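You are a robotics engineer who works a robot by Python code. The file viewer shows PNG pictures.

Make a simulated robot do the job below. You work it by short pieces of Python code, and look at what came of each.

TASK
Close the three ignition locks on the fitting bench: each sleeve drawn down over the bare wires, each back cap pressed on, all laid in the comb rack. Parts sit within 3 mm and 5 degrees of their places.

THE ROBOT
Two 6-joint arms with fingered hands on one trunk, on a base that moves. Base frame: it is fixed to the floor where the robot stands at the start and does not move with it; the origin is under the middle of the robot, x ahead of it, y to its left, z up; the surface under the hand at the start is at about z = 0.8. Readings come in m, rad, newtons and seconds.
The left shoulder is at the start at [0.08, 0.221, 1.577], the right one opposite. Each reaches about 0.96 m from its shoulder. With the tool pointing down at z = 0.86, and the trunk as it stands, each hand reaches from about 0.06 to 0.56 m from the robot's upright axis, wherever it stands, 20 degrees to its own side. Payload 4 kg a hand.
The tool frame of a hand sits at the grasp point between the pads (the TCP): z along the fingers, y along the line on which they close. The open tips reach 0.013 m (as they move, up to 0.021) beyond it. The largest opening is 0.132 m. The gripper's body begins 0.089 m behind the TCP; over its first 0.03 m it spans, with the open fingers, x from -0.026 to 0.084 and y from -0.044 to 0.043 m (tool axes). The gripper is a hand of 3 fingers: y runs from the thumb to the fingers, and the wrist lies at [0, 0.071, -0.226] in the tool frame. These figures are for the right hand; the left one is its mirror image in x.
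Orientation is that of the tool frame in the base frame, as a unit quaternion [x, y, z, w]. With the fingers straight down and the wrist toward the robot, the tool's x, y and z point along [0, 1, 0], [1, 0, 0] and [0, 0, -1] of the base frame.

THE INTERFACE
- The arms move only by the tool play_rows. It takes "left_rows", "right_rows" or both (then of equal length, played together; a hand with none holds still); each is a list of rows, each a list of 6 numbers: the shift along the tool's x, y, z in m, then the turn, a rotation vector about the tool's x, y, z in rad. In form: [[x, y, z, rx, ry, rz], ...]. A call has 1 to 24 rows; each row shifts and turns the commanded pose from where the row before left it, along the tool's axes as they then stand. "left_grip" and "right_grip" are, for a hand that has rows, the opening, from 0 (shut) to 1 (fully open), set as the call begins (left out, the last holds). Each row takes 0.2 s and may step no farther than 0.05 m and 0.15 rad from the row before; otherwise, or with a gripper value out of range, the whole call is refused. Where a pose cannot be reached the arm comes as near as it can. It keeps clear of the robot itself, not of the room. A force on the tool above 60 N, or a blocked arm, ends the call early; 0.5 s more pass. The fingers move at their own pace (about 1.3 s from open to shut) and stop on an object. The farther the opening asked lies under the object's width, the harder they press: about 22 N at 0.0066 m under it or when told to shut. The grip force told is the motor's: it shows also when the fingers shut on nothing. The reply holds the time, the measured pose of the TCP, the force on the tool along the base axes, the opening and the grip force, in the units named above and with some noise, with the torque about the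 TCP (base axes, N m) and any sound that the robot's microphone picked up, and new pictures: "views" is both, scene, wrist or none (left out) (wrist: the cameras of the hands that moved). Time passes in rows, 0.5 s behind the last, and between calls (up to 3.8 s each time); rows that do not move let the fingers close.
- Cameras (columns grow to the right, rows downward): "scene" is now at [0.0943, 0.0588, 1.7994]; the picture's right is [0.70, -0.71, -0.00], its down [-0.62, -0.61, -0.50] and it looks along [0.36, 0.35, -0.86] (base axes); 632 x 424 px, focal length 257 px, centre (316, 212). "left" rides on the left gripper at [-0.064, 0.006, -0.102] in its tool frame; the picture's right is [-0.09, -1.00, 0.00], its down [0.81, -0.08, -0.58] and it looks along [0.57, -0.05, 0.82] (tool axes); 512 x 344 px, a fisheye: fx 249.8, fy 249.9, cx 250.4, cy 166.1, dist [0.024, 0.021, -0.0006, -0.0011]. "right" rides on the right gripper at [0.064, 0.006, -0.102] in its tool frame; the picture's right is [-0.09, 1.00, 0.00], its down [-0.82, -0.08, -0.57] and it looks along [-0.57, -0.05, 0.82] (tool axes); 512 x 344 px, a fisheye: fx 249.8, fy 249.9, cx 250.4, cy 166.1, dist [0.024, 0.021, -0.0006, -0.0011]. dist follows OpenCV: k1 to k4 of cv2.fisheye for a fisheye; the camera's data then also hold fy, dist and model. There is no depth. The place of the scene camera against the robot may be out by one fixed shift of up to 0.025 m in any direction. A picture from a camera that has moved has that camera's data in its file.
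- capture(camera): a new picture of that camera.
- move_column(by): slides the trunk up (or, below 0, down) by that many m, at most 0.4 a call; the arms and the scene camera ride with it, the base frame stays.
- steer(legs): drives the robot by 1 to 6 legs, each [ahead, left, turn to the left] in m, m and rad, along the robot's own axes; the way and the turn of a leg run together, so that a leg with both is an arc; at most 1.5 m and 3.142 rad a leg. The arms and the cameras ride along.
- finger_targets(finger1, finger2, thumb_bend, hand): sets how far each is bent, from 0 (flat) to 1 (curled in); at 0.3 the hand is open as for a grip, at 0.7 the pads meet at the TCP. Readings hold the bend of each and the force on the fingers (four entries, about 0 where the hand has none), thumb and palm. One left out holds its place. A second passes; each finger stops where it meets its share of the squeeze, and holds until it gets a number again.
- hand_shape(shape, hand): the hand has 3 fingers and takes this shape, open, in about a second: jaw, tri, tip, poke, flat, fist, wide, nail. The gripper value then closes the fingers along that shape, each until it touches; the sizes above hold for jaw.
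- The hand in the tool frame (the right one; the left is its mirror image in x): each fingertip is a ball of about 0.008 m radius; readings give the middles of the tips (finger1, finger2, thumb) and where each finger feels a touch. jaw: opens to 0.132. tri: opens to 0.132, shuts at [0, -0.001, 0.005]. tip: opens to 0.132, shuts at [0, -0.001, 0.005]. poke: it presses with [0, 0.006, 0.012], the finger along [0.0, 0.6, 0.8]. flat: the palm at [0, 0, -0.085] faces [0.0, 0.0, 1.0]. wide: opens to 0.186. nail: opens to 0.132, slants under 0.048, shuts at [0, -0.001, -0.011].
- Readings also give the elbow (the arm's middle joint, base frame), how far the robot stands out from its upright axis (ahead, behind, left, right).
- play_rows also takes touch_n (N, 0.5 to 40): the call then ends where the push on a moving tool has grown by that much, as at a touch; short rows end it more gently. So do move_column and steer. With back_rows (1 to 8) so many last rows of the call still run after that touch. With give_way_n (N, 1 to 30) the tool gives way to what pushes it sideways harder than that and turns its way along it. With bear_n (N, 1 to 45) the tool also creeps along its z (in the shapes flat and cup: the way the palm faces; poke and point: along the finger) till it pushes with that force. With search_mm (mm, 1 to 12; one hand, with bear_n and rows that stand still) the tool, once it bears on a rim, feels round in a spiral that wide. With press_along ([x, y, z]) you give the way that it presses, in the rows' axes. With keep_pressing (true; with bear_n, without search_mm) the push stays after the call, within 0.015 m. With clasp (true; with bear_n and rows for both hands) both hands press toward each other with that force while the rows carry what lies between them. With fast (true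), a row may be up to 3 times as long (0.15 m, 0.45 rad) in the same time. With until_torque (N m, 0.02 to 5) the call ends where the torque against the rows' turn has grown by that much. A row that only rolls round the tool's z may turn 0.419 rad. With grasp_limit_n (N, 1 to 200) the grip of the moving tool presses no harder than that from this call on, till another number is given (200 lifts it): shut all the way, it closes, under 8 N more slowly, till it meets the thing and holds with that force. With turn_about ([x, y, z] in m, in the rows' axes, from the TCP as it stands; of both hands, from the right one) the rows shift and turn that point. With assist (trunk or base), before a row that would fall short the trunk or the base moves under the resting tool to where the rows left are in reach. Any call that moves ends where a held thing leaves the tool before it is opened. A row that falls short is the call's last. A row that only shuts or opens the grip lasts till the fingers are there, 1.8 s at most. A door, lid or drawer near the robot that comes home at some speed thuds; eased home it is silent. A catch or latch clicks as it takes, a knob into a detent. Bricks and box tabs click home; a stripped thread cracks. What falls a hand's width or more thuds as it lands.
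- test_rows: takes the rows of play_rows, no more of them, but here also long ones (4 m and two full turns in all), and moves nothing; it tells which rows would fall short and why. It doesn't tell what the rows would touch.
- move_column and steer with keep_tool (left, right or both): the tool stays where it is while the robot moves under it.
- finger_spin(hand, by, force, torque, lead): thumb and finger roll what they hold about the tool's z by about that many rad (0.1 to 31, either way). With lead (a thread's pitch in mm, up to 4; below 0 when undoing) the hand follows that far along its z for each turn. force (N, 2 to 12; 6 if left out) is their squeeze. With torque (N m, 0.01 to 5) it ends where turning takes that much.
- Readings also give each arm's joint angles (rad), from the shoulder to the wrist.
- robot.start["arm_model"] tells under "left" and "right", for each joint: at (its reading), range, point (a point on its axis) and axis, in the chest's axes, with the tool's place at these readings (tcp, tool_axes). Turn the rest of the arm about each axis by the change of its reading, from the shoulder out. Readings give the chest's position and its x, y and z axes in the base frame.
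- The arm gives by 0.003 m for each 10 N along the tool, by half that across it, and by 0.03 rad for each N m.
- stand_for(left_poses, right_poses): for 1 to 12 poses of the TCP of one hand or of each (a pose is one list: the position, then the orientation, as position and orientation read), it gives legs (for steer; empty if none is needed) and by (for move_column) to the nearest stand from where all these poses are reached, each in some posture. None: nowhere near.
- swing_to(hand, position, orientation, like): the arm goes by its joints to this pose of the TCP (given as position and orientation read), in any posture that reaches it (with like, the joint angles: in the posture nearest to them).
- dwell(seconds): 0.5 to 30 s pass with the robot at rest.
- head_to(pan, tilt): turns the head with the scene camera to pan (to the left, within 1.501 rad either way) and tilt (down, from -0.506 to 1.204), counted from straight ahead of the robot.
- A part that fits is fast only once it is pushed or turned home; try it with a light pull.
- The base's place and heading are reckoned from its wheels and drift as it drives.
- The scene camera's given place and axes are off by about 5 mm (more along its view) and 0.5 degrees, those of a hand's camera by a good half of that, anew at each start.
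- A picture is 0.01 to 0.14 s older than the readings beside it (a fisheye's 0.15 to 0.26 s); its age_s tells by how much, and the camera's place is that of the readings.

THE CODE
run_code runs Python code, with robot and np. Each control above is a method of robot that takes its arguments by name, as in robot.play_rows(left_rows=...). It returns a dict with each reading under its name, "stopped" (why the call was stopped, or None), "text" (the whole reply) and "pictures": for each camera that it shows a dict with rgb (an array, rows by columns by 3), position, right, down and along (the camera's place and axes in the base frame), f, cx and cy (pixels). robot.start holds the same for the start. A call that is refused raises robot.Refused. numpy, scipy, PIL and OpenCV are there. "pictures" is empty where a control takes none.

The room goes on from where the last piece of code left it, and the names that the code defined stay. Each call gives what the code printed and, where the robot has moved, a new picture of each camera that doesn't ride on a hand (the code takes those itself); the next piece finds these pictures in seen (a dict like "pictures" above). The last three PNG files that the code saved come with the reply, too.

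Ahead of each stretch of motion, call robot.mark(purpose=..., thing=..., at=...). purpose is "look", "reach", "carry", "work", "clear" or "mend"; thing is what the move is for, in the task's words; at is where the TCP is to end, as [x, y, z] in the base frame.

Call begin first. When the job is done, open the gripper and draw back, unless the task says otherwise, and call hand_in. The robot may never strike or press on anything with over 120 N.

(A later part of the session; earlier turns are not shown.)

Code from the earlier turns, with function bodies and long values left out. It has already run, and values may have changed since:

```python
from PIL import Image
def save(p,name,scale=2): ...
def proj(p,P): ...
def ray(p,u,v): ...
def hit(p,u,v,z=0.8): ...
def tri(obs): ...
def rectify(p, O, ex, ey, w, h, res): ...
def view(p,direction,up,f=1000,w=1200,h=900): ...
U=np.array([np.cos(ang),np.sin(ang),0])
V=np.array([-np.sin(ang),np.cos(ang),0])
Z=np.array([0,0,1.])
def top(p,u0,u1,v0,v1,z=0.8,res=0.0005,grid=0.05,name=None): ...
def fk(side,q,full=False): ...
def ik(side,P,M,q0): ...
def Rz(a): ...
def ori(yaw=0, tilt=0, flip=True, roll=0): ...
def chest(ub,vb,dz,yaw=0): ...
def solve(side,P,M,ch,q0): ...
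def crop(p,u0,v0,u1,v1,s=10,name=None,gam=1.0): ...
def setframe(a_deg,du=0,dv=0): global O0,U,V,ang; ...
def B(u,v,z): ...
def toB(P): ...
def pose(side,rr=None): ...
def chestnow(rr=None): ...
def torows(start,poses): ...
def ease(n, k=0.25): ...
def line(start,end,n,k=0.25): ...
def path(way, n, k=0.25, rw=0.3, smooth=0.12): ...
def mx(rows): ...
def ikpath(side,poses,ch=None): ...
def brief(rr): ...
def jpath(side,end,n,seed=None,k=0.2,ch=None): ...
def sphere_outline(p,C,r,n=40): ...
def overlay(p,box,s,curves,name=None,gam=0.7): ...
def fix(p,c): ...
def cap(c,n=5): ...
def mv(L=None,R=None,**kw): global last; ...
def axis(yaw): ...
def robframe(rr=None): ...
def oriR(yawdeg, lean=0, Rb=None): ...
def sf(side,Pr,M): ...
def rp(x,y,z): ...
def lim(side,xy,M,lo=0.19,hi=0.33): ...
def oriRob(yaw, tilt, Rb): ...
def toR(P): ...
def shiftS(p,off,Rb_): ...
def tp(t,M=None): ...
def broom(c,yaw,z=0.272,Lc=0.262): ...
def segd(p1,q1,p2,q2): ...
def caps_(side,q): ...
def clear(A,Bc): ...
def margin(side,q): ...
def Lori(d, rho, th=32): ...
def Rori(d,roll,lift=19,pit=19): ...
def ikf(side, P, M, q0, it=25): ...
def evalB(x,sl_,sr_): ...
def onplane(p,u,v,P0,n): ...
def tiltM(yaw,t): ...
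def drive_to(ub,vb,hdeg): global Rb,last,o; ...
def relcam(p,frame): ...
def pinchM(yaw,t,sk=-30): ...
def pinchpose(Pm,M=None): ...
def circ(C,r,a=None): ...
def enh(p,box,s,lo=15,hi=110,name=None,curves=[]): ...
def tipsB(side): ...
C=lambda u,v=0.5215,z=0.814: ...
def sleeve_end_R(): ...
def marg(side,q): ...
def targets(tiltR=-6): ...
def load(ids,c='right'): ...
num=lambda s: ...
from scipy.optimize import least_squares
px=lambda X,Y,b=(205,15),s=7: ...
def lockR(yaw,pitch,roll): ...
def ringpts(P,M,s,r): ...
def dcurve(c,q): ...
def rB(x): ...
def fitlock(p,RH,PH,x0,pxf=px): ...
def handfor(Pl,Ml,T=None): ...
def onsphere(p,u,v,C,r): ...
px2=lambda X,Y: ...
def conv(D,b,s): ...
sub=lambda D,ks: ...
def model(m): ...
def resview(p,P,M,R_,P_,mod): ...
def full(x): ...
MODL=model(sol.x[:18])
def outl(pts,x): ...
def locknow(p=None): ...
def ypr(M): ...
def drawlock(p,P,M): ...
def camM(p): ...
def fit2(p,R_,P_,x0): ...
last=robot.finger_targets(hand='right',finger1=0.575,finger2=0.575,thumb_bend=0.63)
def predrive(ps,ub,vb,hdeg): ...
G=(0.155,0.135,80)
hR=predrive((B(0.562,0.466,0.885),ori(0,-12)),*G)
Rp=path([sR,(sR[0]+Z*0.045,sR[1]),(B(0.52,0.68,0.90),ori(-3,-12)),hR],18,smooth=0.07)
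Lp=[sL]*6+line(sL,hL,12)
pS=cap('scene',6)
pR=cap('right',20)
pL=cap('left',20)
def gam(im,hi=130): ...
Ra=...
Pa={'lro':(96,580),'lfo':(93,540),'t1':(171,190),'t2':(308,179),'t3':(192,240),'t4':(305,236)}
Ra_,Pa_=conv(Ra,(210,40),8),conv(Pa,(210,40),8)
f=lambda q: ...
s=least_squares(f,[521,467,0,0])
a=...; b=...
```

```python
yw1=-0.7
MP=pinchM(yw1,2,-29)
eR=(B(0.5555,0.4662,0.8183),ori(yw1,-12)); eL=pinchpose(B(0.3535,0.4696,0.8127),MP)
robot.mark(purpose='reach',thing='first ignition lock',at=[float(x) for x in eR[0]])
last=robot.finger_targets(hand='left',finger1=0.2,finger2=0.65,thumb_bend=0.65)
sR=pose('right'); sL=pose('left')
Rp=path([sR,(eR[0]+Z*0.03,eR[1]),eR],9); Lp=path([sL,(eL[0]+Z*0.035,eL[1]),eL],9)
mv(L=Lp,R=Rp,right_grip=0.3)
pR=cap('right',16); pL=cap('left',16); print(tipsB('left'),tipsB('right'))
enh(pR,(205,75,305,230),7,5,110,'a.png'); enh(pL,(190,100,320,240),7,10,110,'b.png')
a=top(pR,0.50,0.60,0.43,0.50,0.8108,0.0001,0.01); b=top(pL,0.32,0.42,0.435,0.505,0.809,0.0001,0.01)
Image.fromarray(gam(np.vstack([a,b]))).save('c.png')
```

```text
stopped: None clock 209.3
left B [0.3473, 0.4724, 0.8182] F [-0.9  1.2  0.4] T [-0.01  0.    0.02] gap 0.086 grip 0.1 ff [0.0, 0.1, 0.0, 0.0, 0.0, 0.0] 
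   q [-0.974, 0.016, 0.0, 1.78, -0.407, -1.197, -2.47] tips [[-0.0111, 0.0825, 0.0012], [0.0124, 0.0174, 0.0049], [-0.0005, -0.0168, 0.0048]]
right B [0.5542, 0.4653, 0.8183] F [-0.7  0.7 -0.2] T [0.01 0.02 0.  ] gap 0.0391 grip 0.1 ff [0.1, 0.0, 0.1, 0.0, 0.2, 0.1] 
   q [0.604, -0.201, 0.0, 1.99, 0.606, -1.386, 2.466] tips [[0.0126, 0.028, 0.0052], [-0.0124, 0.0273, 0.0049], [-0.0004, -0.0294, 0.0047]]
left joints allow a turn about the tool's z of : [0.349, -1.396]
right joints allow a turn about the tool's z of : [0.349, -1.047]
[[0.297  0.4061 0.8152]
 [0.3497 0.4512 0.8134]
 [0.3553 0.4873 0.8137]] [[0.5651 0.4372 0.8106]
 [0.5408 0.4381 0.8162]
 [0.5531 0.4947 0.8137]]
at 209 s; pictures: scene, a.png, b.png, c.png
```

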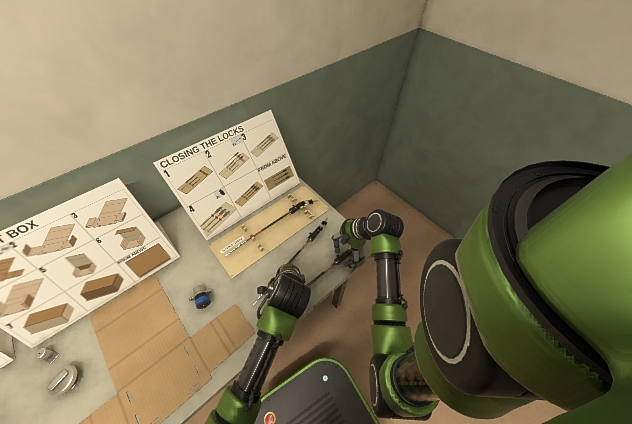

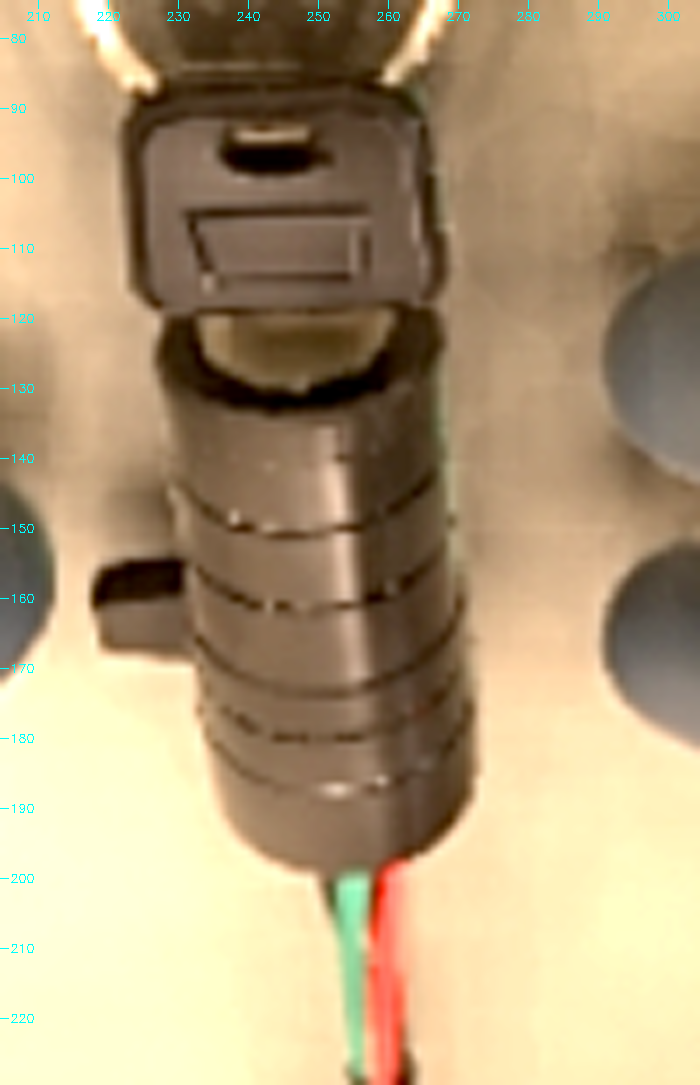

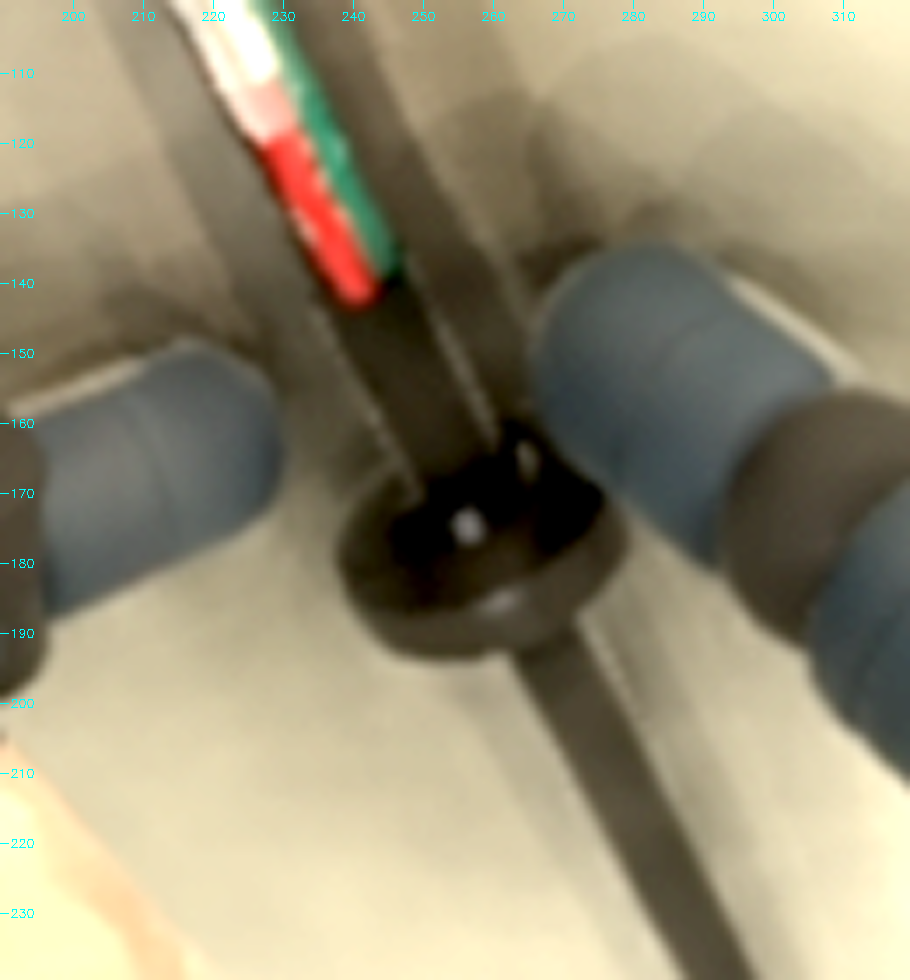

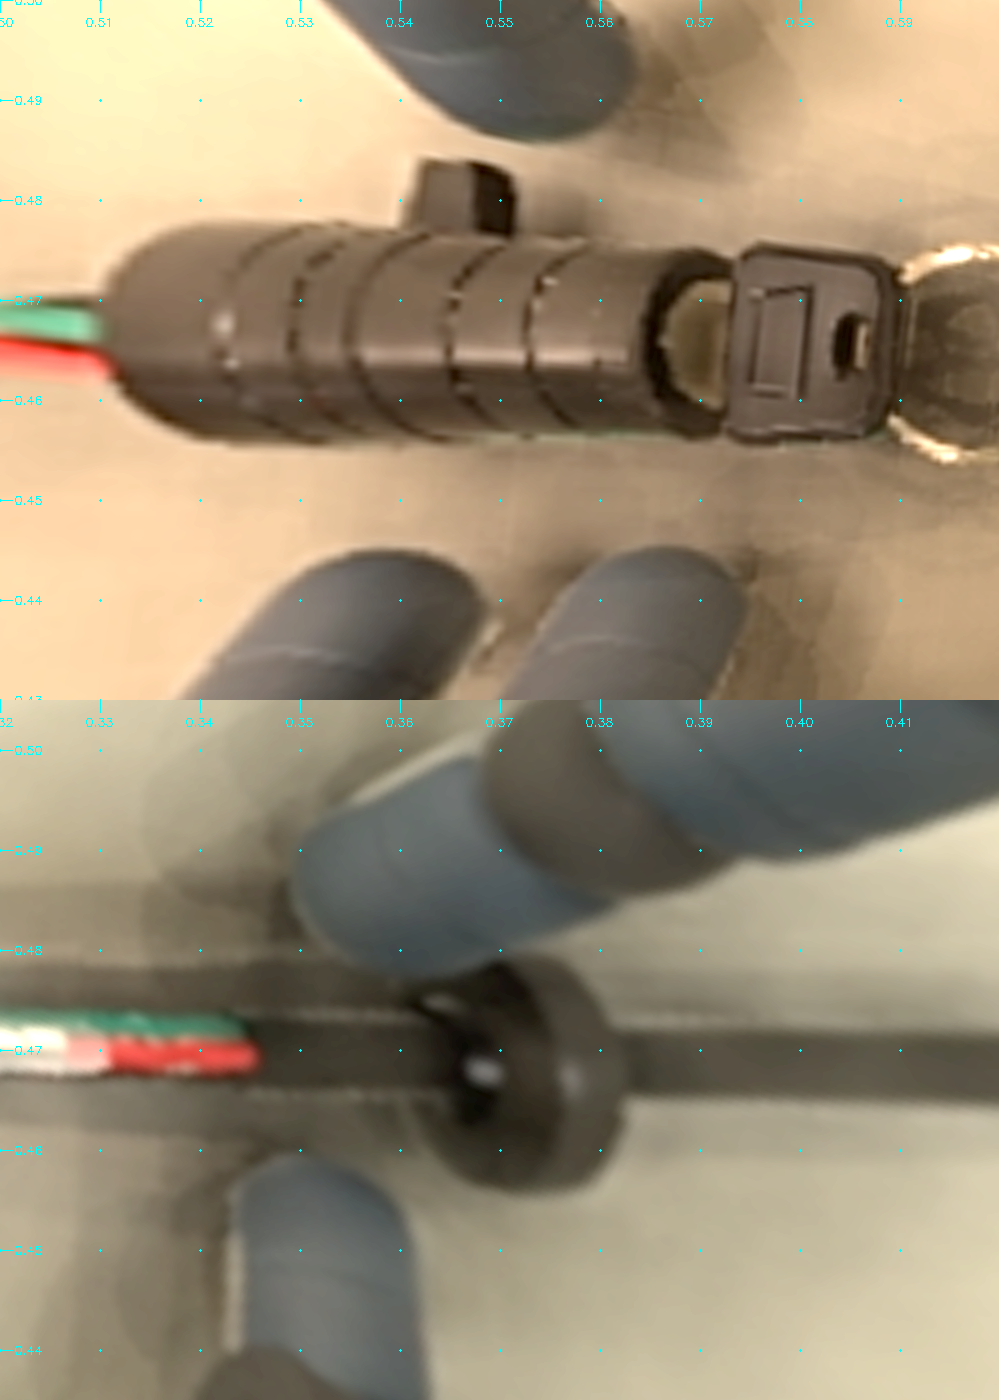

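```python
Ra={'g4':[(340,792),(215,752),(440,760)],'g3':[(320,739),(215,710),(440,712)],'g2':[(320,694),(195,640),(440,655)],'g1':[(310,608),(200,572),(420,572)],'g0':[(300,535),(180,495),(430,485)],'front':[(295,412),(158,350),(442,340)]}
Pa={'lro':(102,650),'lfo':(98,612),'t1':(187,216),'t2':(368,212),'t3':(214,280),'t4':(366,275)}
P1,M1=fit2(pR,conv(Ra,(205,75),7),conv(Pa,(205,75),7),[521,467,811,0,0,0])
pR1ref=pR
sR=pose('right'); eR=(sR[0]+U*0.0027+V*0.0005,sR[1])
robot.mark(purpose='reach',thing='first ignition lock',at=[float(x) for x in eR[0]])
mv(R=[eR])
mv(R=[pose('right')],right_grip=0)
pR=cap('right',12); enh(pR,(205,75,305,230),7,5,110,'a.png'); print(tipsB('right'))
```

```text
fit [519.5 466.9 808.9  -1.4  -2.2  -6.9] 0.6
stopped: None clock 209.9
left B [0.3473, 0.4724, 0.8181] F [-1.2  0.2  0.8] T [-0.01 -0.01  0.03] gap 0.0872 grip 0.2 ff [0.1, 0.1, 0.1, 0.0, 0.0, 0.0] 
   q [-0.974, 0.014, 0.0, 1.78, -0.407, -1.197, -2.47] tips [[-0.0119, 0.0846, 0.0009], [0.0124, 0.0174, 0.0049], [-0.0005, -0.0168, 0.0048]]
right B [0.5575, 0.4668, 0.8181] F [ 0.8 -0.6 -0.9] T [-0.02 -0.01 -0.01] gap 0.0391 grip 0.0 ff [0.0, 0.0, 0.0, 0.1, 0.0, 0.0] 
   q [0.607, -0.195, 0.0, 1.984, 0.607, -1.388, 2.464] tips [[0.0126, 0.028, 0.0052], [-0.0124, 0.0273, 0.0049], [-0.0004, -0.0294, 0.0047]]
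right joints allow a turn about the tool's z of : [0.349, -1.047]
stopped: None clock 211.5
left B [0.3474, 0.4724, 0.8182] F [ 0.6  0.7 -0.3] T [ 0.02  0.01 -0.03] gap 0.0872 grip 0.1 ff [0.0, 0.0, 0.1, 0.0, 0.0, 0.1] 
   q [-0.974, 0.014, 0.0, 1.78, -0.407, -1.197, -2.47] tips [[-0.0119, 0.0846, 0.0009], [0.0124, 0.0174, 0.0049], [-0.0005, -0.0168, 0.0048]]
right B [0.5579, 0.4669, 0.8181] F [-0.3 -0.3  0.1] T [ 0.01 -0.   -0.01] gap 0.0165 grip 21.6 ff [11.2, 9.9, 0.0, 0.0, 21.4, 0.0] 
   q [0.607, -0.195, 0.0, 1.984, 0.607, -1.389, 2.463] tips [[0.0121, 0.016, 0.0053], [-0.0128, 0.0156, 0.0045], [-0.0003, -0.0145, 0.0029]]
left_mean force : [0.17, -0.03, -0.17]
right_mean force : [-0.01, -0.14, 0.05]
right_touch : [[0.0118, 0.0102, 0.0043], [-0.0118, 0.0111, 0.0059], [0.0004, -0.0099, 0.0045]]
right joints allow a turn about the tool's z of : [0.349, -1.047]
[[0.5684 0.4507 0.8105]
 [0.5442 0.4514 0.8164]
 [0.5571 0.4814 0.8153]]
at 212 s; pictures: scene, a.png
```

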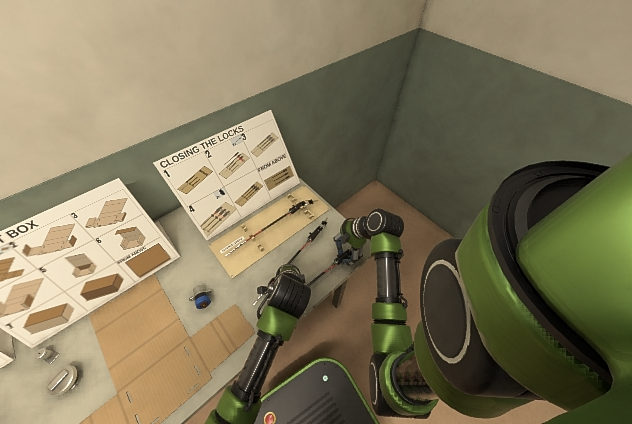

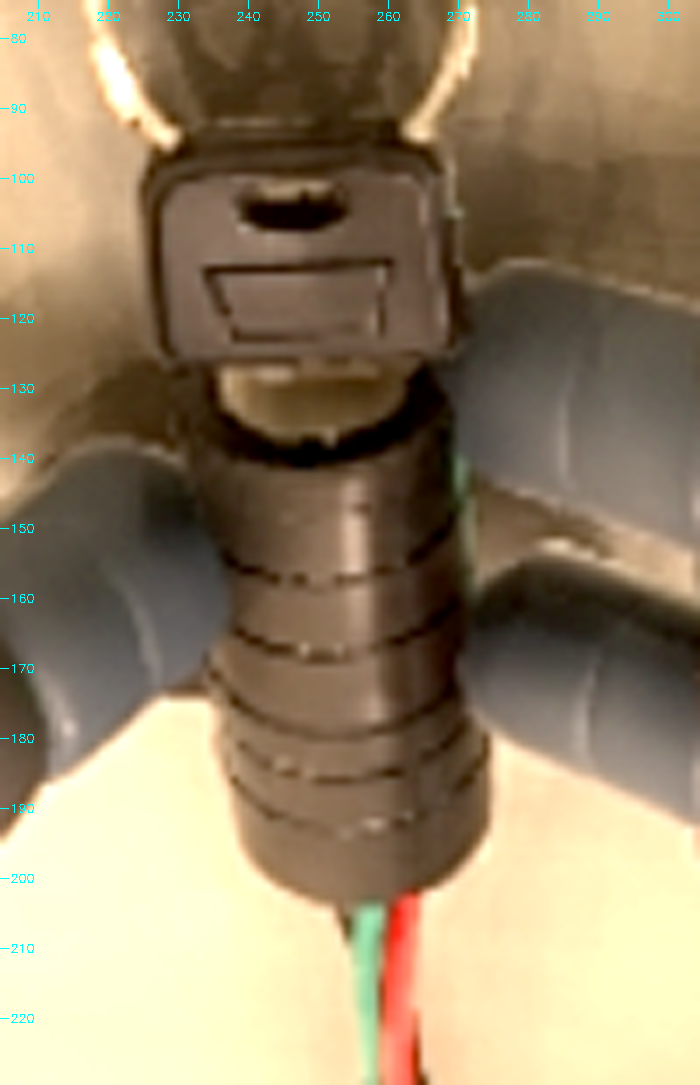

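```python
robot.mark(purpose='work',thing='sleeve of the first ignition lock',at=[float(x) for x in pose('left')[0]+U*0.052])
last=robot.finger_targets(hand='left',finger2=0.704,thumb_bend=0.70); brief(last)
pL=cap('left',8); enh(pL,(190,100,320,240),7,10,110,'b.png'); print(tipsB('left'))
```

```text
stopped: None clock 212.7
left B [0.3473, 0.4724, 0.8181] F [-0.6 -0.4  0. ] T [-0.03 -0.01 -0.02] gap 0.0793 grip 3.1 ff [0.0, 3.2, 0.1, 0.1, 3.4, 0.0] 
   q [-0.974, 0.014, 0.0, 1.78, -0.407, -1.196, -2.47] tips [[-0.0119, 0.0846, 0.0009], [0.0126, 0.008, 0.0049], [-0.0004, -0.0098, 0.004]]
right B [0.5578, 0.4668, 0.8181] F [-0.5 -0.2  0.3] T [ 0.01 -0.03 -0.02] gap 0.0166 grip 21.7 ff [11.4, 9.8, 0.1, 0.0, 21.5, 0.0] 
   q [0.607, -0.195, 0.0, 1.984, 0.607, -1.389, 2.464] tips [[0.012, 0.0152, 0.0053], [-0.0128, 0.0156, 0.0045], [-0.0003, -0.0145, 0.0029]]
left_mean force : [-0.04, -0.28, 0.13]
left_touch : [None, [0.0085, 0.0026, 0.0066], [0.0028, -0.0029, 0.0061]]
right_mean force : [-0.09, -0.05, -0.31]
right_touch : [[0.0114, 0.0099, 0.0038], [-0.0122, 0.0103, 0.0057], [0.0003, -0.0088, 0.0041]]
[[0.2953 0.4046 0.8154]
 [0.3545 0.4592 0.8135]
 [0.352  0.4811 0.8143]]
at 213 s; pictures: scene, b.png
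```

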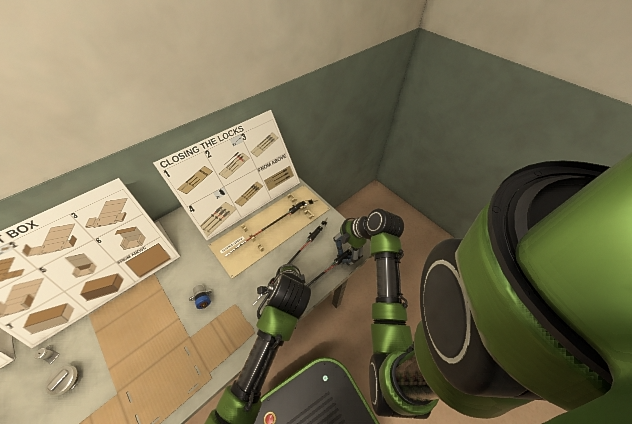

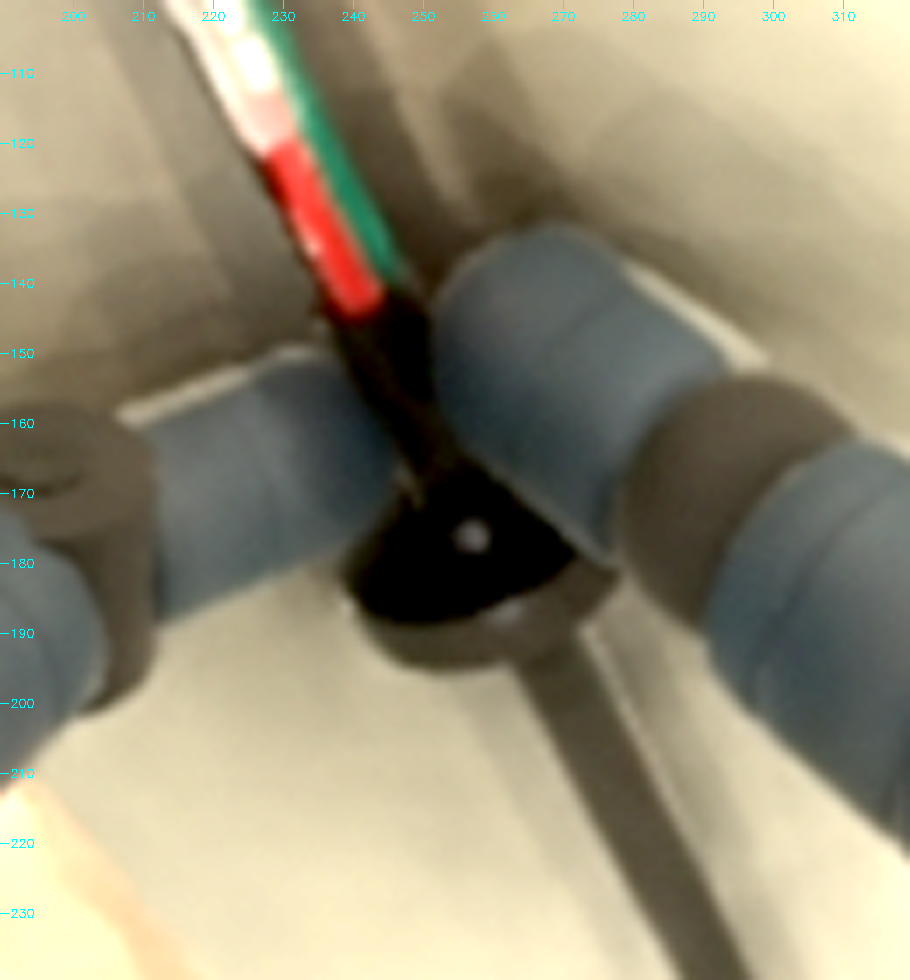

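```python
P,M=pose('left'); a1=axis(-1.0)
d=np.r_[0.002,0.006,np.arange(0.011,0.047,0.005),0.0495,0.052,0.0545,0.057,0.0595]
mv(L=[(P+a1*x,M) for x in d],touch_n=4.5)
print('moved',(pose('left')[0]-P)@a1)
pL=cap('left',12); pR=cap('right',12); enh(pL,(190,60,340,260),5,10,110,'b.png'); print(tipsB('left')); enh(pR,(225,180,295,280),10,5,130,'a.png')
```

```text
stopped: stopped in row 14 (left hand): the force on the tool changed by as much as was asked; the commanded pose now lies on the row's line, as far along as the tool got clock 215.9
left B [0.3978, 0.4723, 0.8178] F [-2.3 -1.2  2.2] T [ 0.01 -0.    0.  ] gap 0.0819 grip 2.0 ff [0.1, 2.4, 0.0, 0.0, 2.0, 0.0] 
   q [-1.025, 0.136, 0.0, 1.639, -0.438, -1.197, -2.412] tips [[-0.0119, 0.0846, 0.0009], [0.0126, 0.008, 0.0064], [-0.0004, -0.0118, 0.0042]]
right B [0.5576, 0.4658, 0.8184] F [ 2.8 -0.5 -0.3] T [ 0.02  0.02 -0.01] gap 0.016 grip 22.3 ff [10.6, 9.3, 0.1, 0.0, 20.3, 0.1] 
   q [0.607, -0.195, 0.0, 1.984, 0.607, -1.389, 2.463] tips [[0.012, 0.0152, 0.0053], [-0.0128, 0.0156, 0.0045], [-0.0003, -0.0145, 0.0029]]
left_touch : [None, [0.0108, 0.003, 0.0082], [0.0061, -0.0098, 0.0073]]
right_touch : [[0.012, 0.0097, 0.004], [-0.0126, 0.012, 0.006], [-0.0001, -0.0104, 0.0045]]
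left joints allow a turn about the tool's z of : [0.349, -1.396]
stopped in row 14 (left hand) : the force on the tool changed by as much as was asked; the commanded pose now lies on the row's line, as far along as the tool got
moved 0.05041894168769497
[[0.3458 0.4046 0.8151]
 [0.405  0.4591 0.8117]
 [0.4034 0.4828 0.8138]]
at 216 s; pictures: scene, b.png, a.png
```

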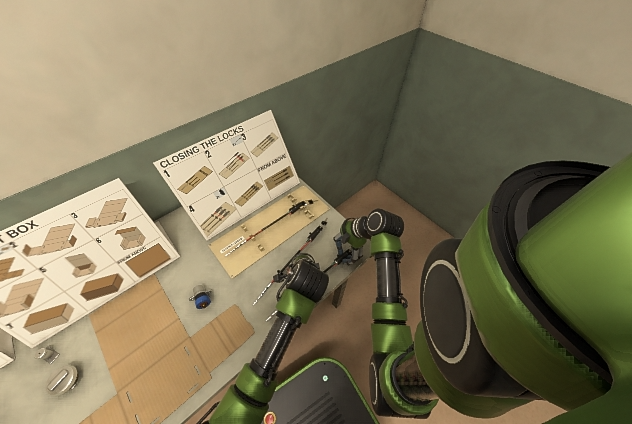

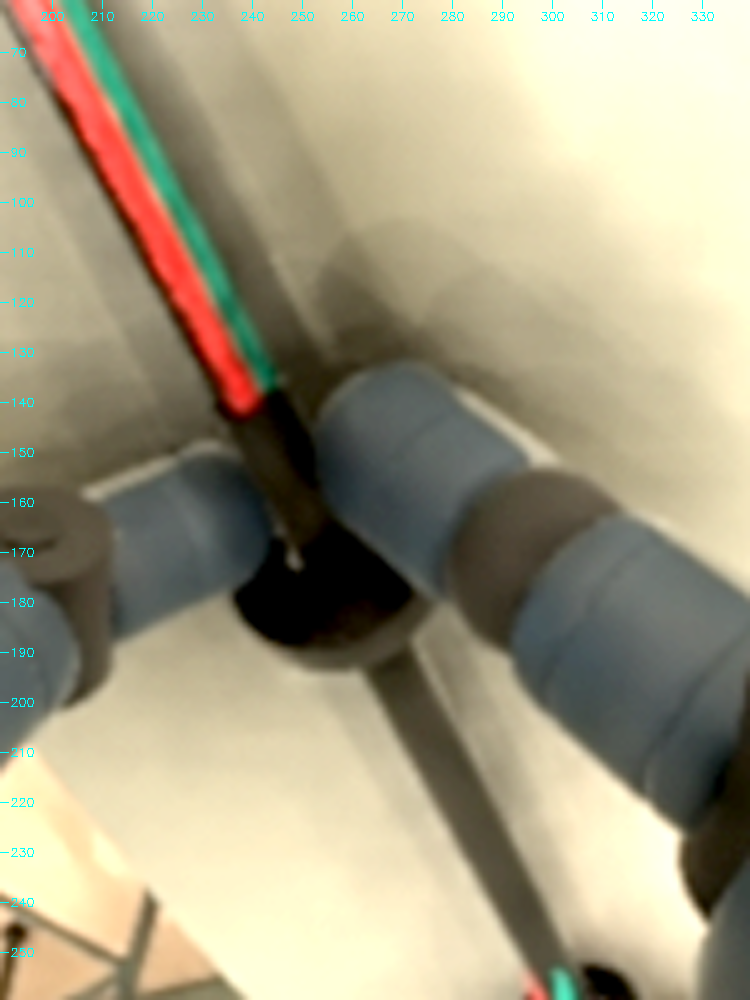

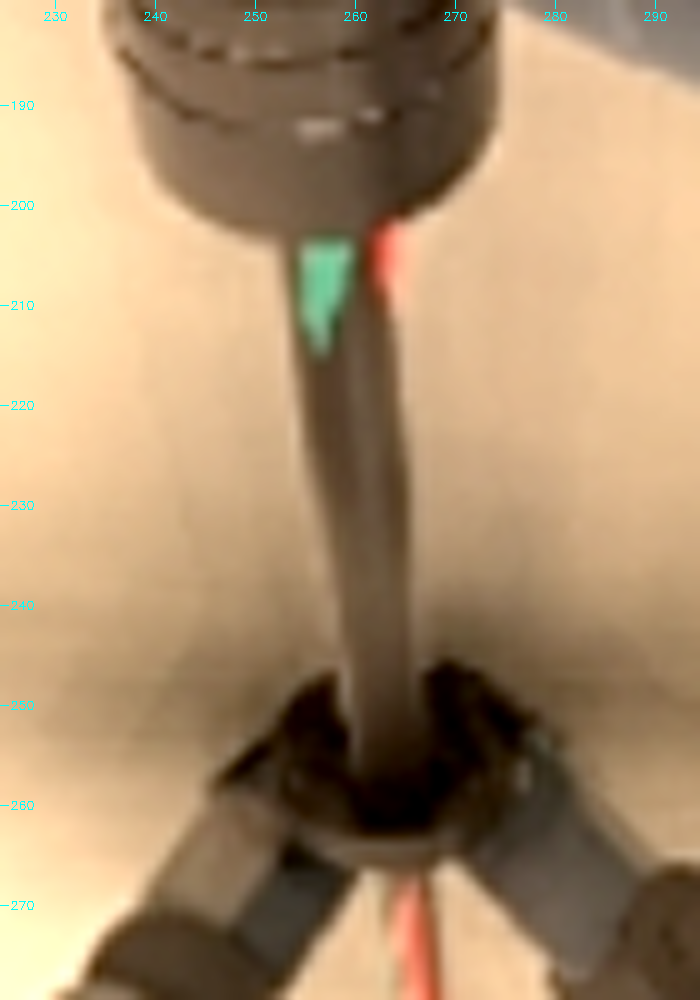

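```python
print('sleeve rear',toB(hit(pL,240,140,0.814)))
MV=pinchM(-1,2,-22)
e=pinchpose(B(0.500,0.4670,0.8124),MV)
robot.mark(purpose='work',thing='back cap of the first ignition lock',at=[float(x) for x in e[0]])
last=robot.finger_targets(hand='left',finger2=0.668,thumb_bend=0.668); print(last['left_fingertips'])
sL=pose('left'); w=pinchpose(B(0.42,0.4688,0.8124),MV)
Lp=path([sL,w,e],12,k=0.2); print(mx(torows(sL,Lp)))
mv(L=Lp)
pL=cap('left',12); pR=cap('right',12); enh(pL,(190,110,320,240),8,10,110,'b.png'); print(tipsB('left')); enh(pR,(220,170,305,250),10,5,110,'a.png')
```

```text
sleeve rear [0.3929 0.4686 0.814 ]
[[-0.0119, 0.0846, 0.0009], [0.0128, 0.0139, 0.0061], [0.0, -0.0167, 0.0053]]
(12, np.float64(0.0111), np.float64(0.036))
stopped: None clock 220.0
left B [0.4947, 0.4684, 0.8177] F [-0.   0.6 -0.5] T [0.01 0.02 0.  ] gap 0.0868 grip 0.1 ff [0.0, 0.0, 0.0, 0.1, 0.4, 0.0] 
   q [-1.107, 0.403, 0.0, 1.267, -0.546, -1.199, -2.175] tips [[-0.0119, 0.0846, 0.0009], [0.0113, 0.0138, 0.0045], [0.0003, -0.0174, 0.0059]]
right B [0.5574, 0.466, 0.8185] F [ 0.8 -1.1  0.3] T [0.05 0.05 0.01] gap 0.016 grip 22.2 ff [10.1, 11.0, 0.1, 0.0, 21.0, 0.2] 
   q [0.607, -0.195, 0.0, 1.986, 0.607, -1.391, 2.464] tips [[0.0114, 0.0143, 0.0051], [-0.012, 0.0166, 0.0035], [-0.0004, -0.0166, 0.0037]]
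left_touch : [None, None, [-0.0004, -0.0082, 0.0057]]
right_touch : [[0.0107, 0.009, 0.0045], [-0.0118, 0.0106, 0.0063], [0.0006, -0.01, 0.0035]]
left joints allow a turn about the tool's z of : [0.524, -0.524]
[[0.4508 0.3952 0.8154]
 [0.4999 0.4513 0.8134]
 [0.502  0.4843 0.812 ]]
at 220 s; pictures: scene, b.png, a.png
```

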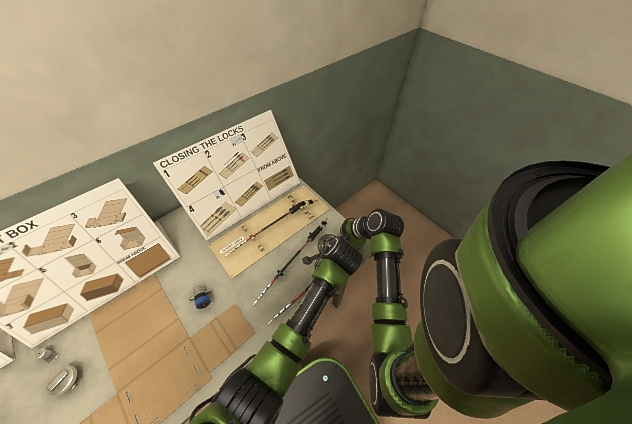

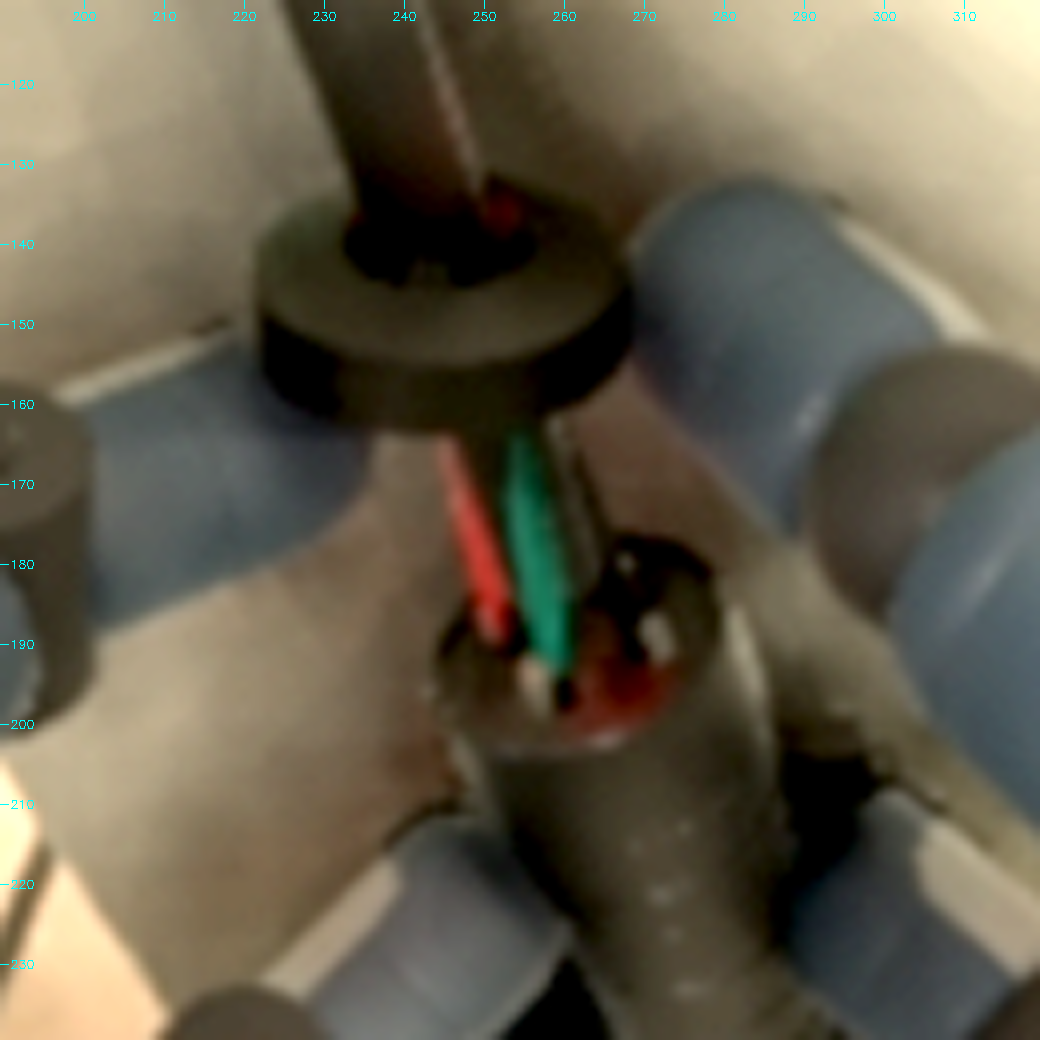

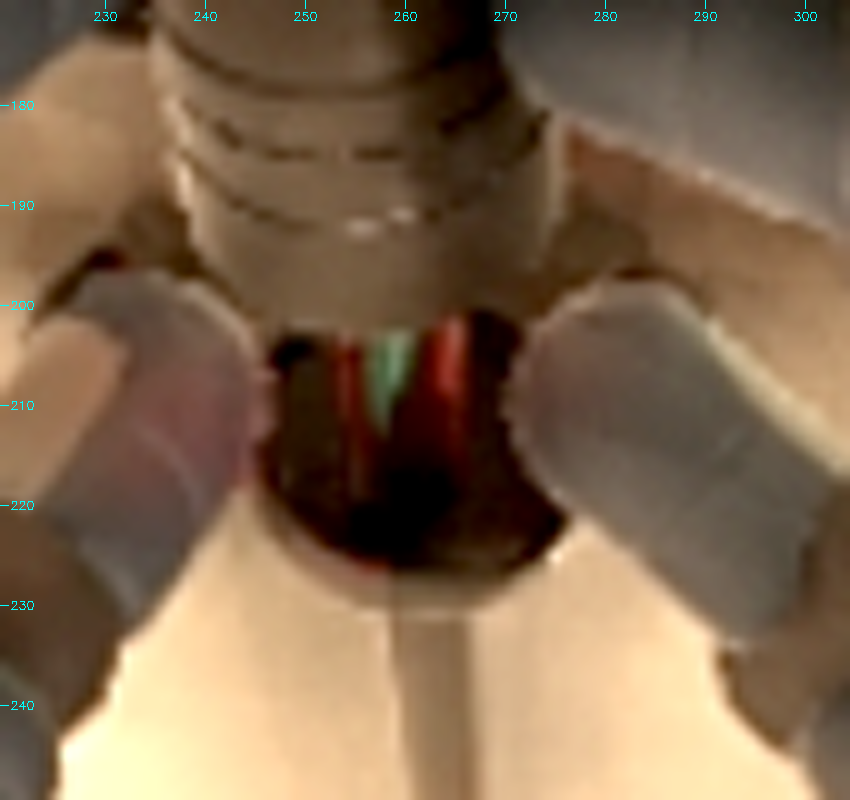

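```python
X,e=tri([(pL,245,148.5),(pR,261.5,215)]); print(toB(X),e)
def capfit(obs,x0):
    # obs: (picture, offset along cap axis, [pixels])
    def f(q):
        C=B(*(q[:3]*1e-3)); a=lockR(q[3],q[4],0)[:,0]; out=[]
        for p,s,pts in obs:
            e1=np.cross(Z,a); e1/=np.linalg.norm(e1); e2=np.cross(a,e1); t=np.linspace(0,2*np.pi,400)
            c=proj(p,C+a*s+0.012*(np.cos(t)[:,None]*e1+np.sin(t)[:,None]*e2)); out+=[dcurve(c,np.array(z,float)) for z in pts]
        return out+[(q[2]-811.5)*0.3]
    s=least_squares(f,x0); print('cap',np.round(s.x,1),round(np.std(s.fun),2)); return s.x
q=capfit([(pL,0,[(221.5,146),(226,136.5),(230,152),(243,155),(256,152),(267.5,142),(262,135.5)]),(pL,0.0045,[(223,155.5),(232,162),(245,164),(258,161),(268.5,151)]),(pR,0.0045,[(245.5,216),(251,224),(260,227),(270,226),(276,221)]),(pR,0,[(251,228),(261,231.5),(271,229)])],[495,467,811.5,-10,0])
Cc=B(*(q[:3]*1e-3)); ac=lockR(q[3],q[4],0)[:,0]
enh(pL,(190,110,320,240),8,10,110,'b.png',[proj(pL,circ(Cc+ac*s,0.012,ac)) for s in (0,0.0045)]+[proj(pL,circ(B(0.5225,0.4668,0.8108),0.011))])
enh(pR,(220,170,305,250),10,5,110,'a.png',[proj(pR,circ(Cc+ac*s,0.012,ac)) for s in (0,0.0045)]+[proj(pR,circ(B(0.5225,0.4668,0.8108),0.011))])
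```

```text
[0.4944 0.4653 0.8104] [array([-0.9,  0.2]), array([-0.7, -0.1])]
cap [491.6 466.3 809.2 -17.3   2.2] 0.62
at 220 s; pictures: b.png, a.png
```

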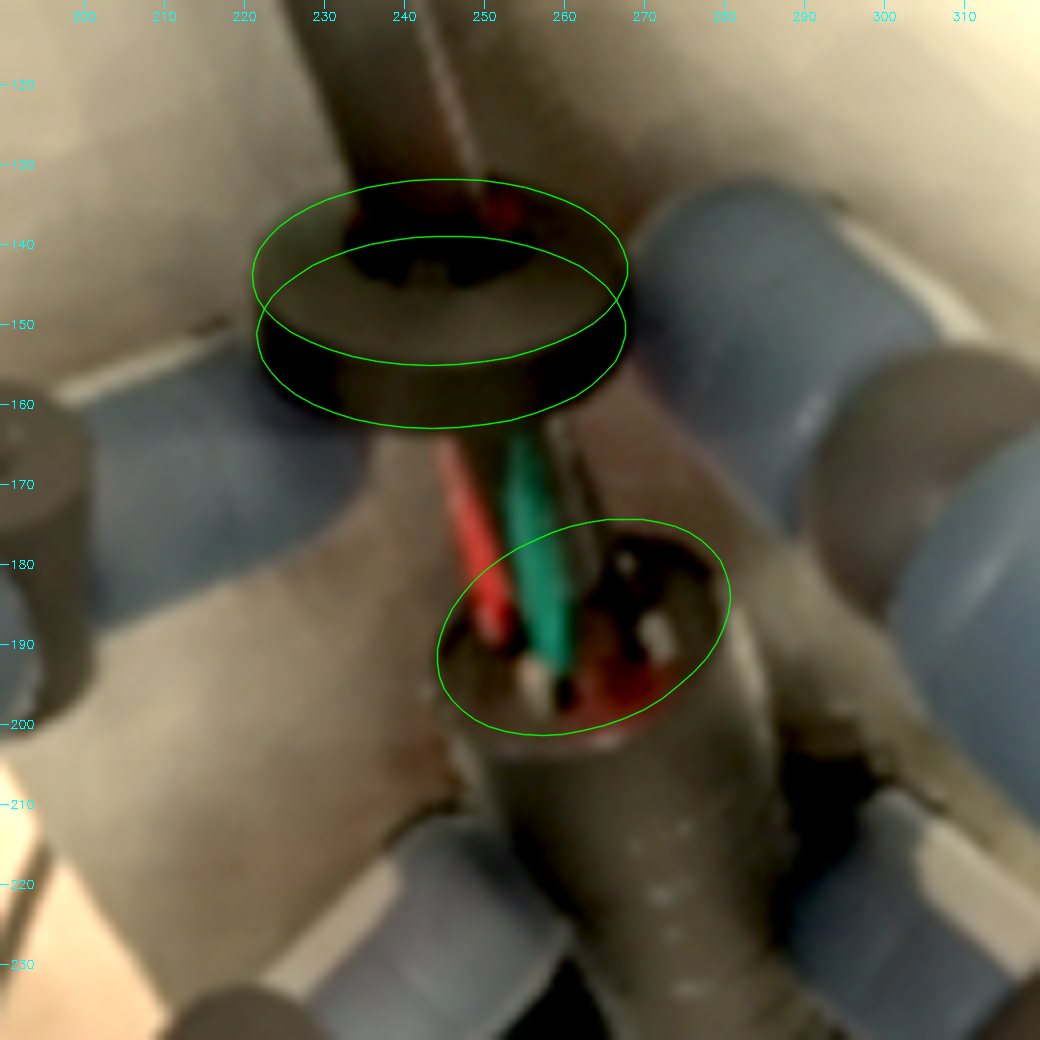

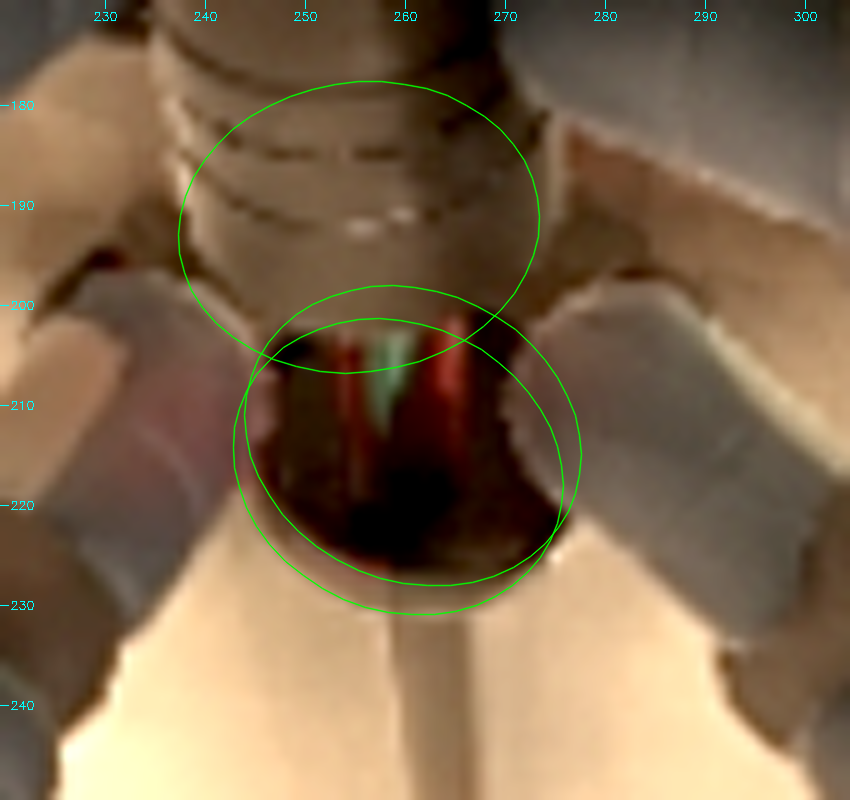

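```python
MV=pinchM(-1,3,-25)
e=pinchpose(B(0.4785,0.4668,0.8103),MV)
robot.mark(purpose='mend',thing='back cap of the first ignition lock',at=[float(x) for x in e[0]])
last=robot.finger_targets(hand='left',finger2=0.60,thumb_bend=0.615)
mv(L=line(pose('left'),e,4))
last=robot.finger_targets(hand='left',finger2=0.68,thumb_bend=0.683); brief(last); print(tipsB('left'))
pL=cap('left',12); enh(pL,(190,110,320,240),8,10,110,'b.png')
```

```text
stopped: None clock 222.4
left B [0.4735, 0.4683, 0.8154] F [ 0.   0.9 -0.1] T [-0.02 -0.01  0.  ] gap 0.0944 grip 0.1 ff [0.0, 0.1, 0.1, 0.0, 0.0, 0.0] 
   q [-1.087, 0.326, 0.0, 1.37, -0.508, -1.175, -2.248] tips [[-0.0119, 0.0846, 0.0009], [0.0122, 0.0239, 0.005], [-0.0001, -0.0248, 0.0039]]
right B [0.5575, 0.466, 0.8184] F [-0.  -0.4  1.1] T [0.01 0.06 0.03] gap 0.016 grip 22.1 ff [10.2, 11.0, 0.0, 0.0, 21.0, 0.0] 
   q [0.607, -0.195, 0.0, 1.986, 0.607, -1.391, 2.464] tips [[0.0114, 0.0143, 0.0051], [-0.012, 0.0166, 0.0035], [-0.0004, -0.0166, 0.0037]]
right_touch : [[0.0112, 0.0089, 0.0045], [-0.0112, 0.0109, 0.0055], [0.0004, -0.0106, 0.0029]]
left joints allow a turn about the tool's z of : [0.524, -1.745]
stopped: None clock 223.7
left B [0.4734, 0.4683, 0.8151] F [ 0.5  0.4 -0.4] T [-0.01 -0.01  0.03] gap 0.0824 grip 0.0 ff [0.0, 0.0, 0.1, 0.0, 0.0, 0.0] 
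   q [-1.087, 0.326, 0.0, 1.368, -0.508, -1.176, -2.25] tips [[-0.0119, 0.0846, 0.0009], [0.0107, 0.0121, 0.0038], [0.0004, -0.013, 0.0046]]
right B [0.5577, 0.4662, 0.8184] F [-0.1 -0.8 -0.5] T [-0.01  0.04 -0.02] gap 0.016 grip 22.2 ff [10.1, 10.7, 0.0, 0.0, 21.0, 0.0] 
   q [0.607, -0.195, 0.0, 1.986, 0.607, -1.391, 2.464] tips [[0.0114, 0.0143, 0.0051], [-0.0125, 0.0141, 0.0042], [-0.0004, -0.0166, 0.0037]]
left_mean force : [-0.39, -0.19, 0.68]
right_mean force : [0.07, -0.27, 0.37]
right_touch : [[0.0113, 0.0093, 0.0039], [-0.0104, 0.0106, 0.0064], [0.0, -0.0097, 0.0041]]
[[0.4258 0.3974 0.8119]
 [0.4779 0.4527 0.8115]
 [0.4797 0.4798 0.8108]]
at 224 s; pictures: scene, b.png
```

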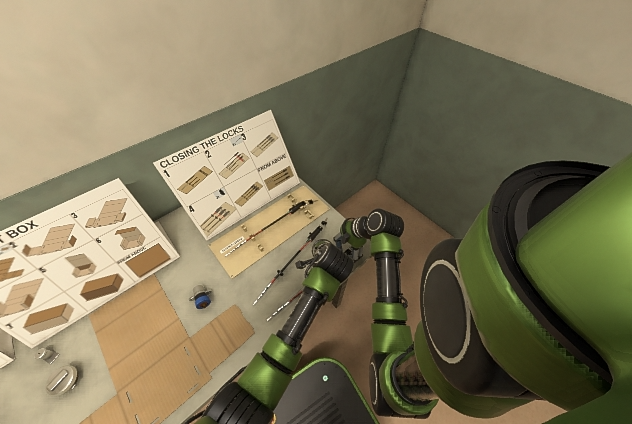

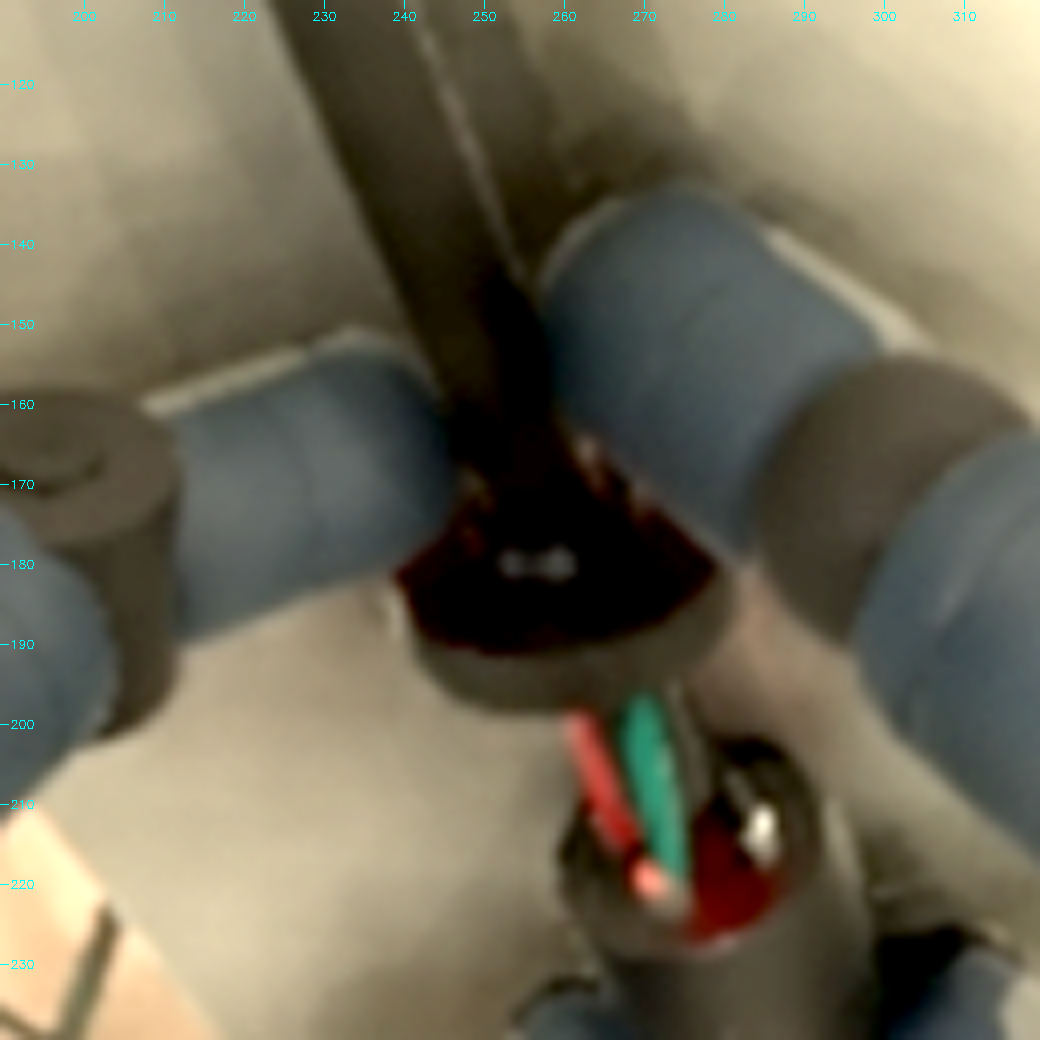

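```python
P,M=pose('left'); a1=axis(0.5)
robot.mark(purpose='work',thing='back cap of the first ignition lock',at=[float(x) for x in P+a1*0.035])
d=np.r_[0.002,0.006,0.011,0.016,0.021,0.025,0.028,0.031,0.033,0.035,0.037]
mv(L=[(P+a1*x,M) for x in d],touch_n=3.5); print(tipsB('left'))
pL=cap('left',12); pR=cap('right',12); enh(pL,(190,110,320,240),8,10,110,'b.png'); enh(pR,(220,160,305,240),10,5,90,'a.png')
```

```text
stopped: stopped in row 7 (left hand): the force on the tool changed by as much as was asked; the commanded pose now lies on the row's line, as far along as the tool got clock 225.6
left B [0.4923, 0.4688, 0.8151] F [-0.3 -0.7 -0.7] T [0.03 0.04 0.01] gap 0.0831 grip 0.1 ff [0.0, 0.0, 0.1, 0.1, 0.1, 0.0] 
   q [-1.101, 0.382, 0.0, 1.286, -0.527, -1.154, -2.22] tips [[-0.0119, 0.0846, 0.0009], [0.0114, 0.0104, 0.0048], [-0.0001, -0.0128, 0.0031]]
right B [0.5575, 0.466, 0.8186] F [ 0.8 -0.5  1.7] T [-0.03  0.08 -0.04] gap 0.016 grip 22.2 ff [10.0, 11.0, 0.0, 0.0, 21.2, 0.1] 
   q [0.607, -0.195, 0.0, 1.986, 0.607, -1.391, 2.464] tips [[0.0114, 0.0143, 0.0051], [-0.0125, 0.0141, 0.0042], [-0.0004, -0.0166, 0.0037]]
right_touch : [[0.0108, 0.0087, 0.0035], [-0.0113, 0.0092, 0.0052], [0.0001, -0.0101, 0.0039]]
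left joints allow a turn about the tool's z of : [0.524, -0.698]
stopped in row 7 (left hand) : the force on the tool changed by as much as was asked; the commanded pose now lies on the row's line, as far along as the tool got
[[0.4447 0.3979 0.8115]
 [0.4983 0.4544 0.8106]
 [0.498  0.4803 0.8123]]
at 226 s; pictures: scene, b.png, a.png
```

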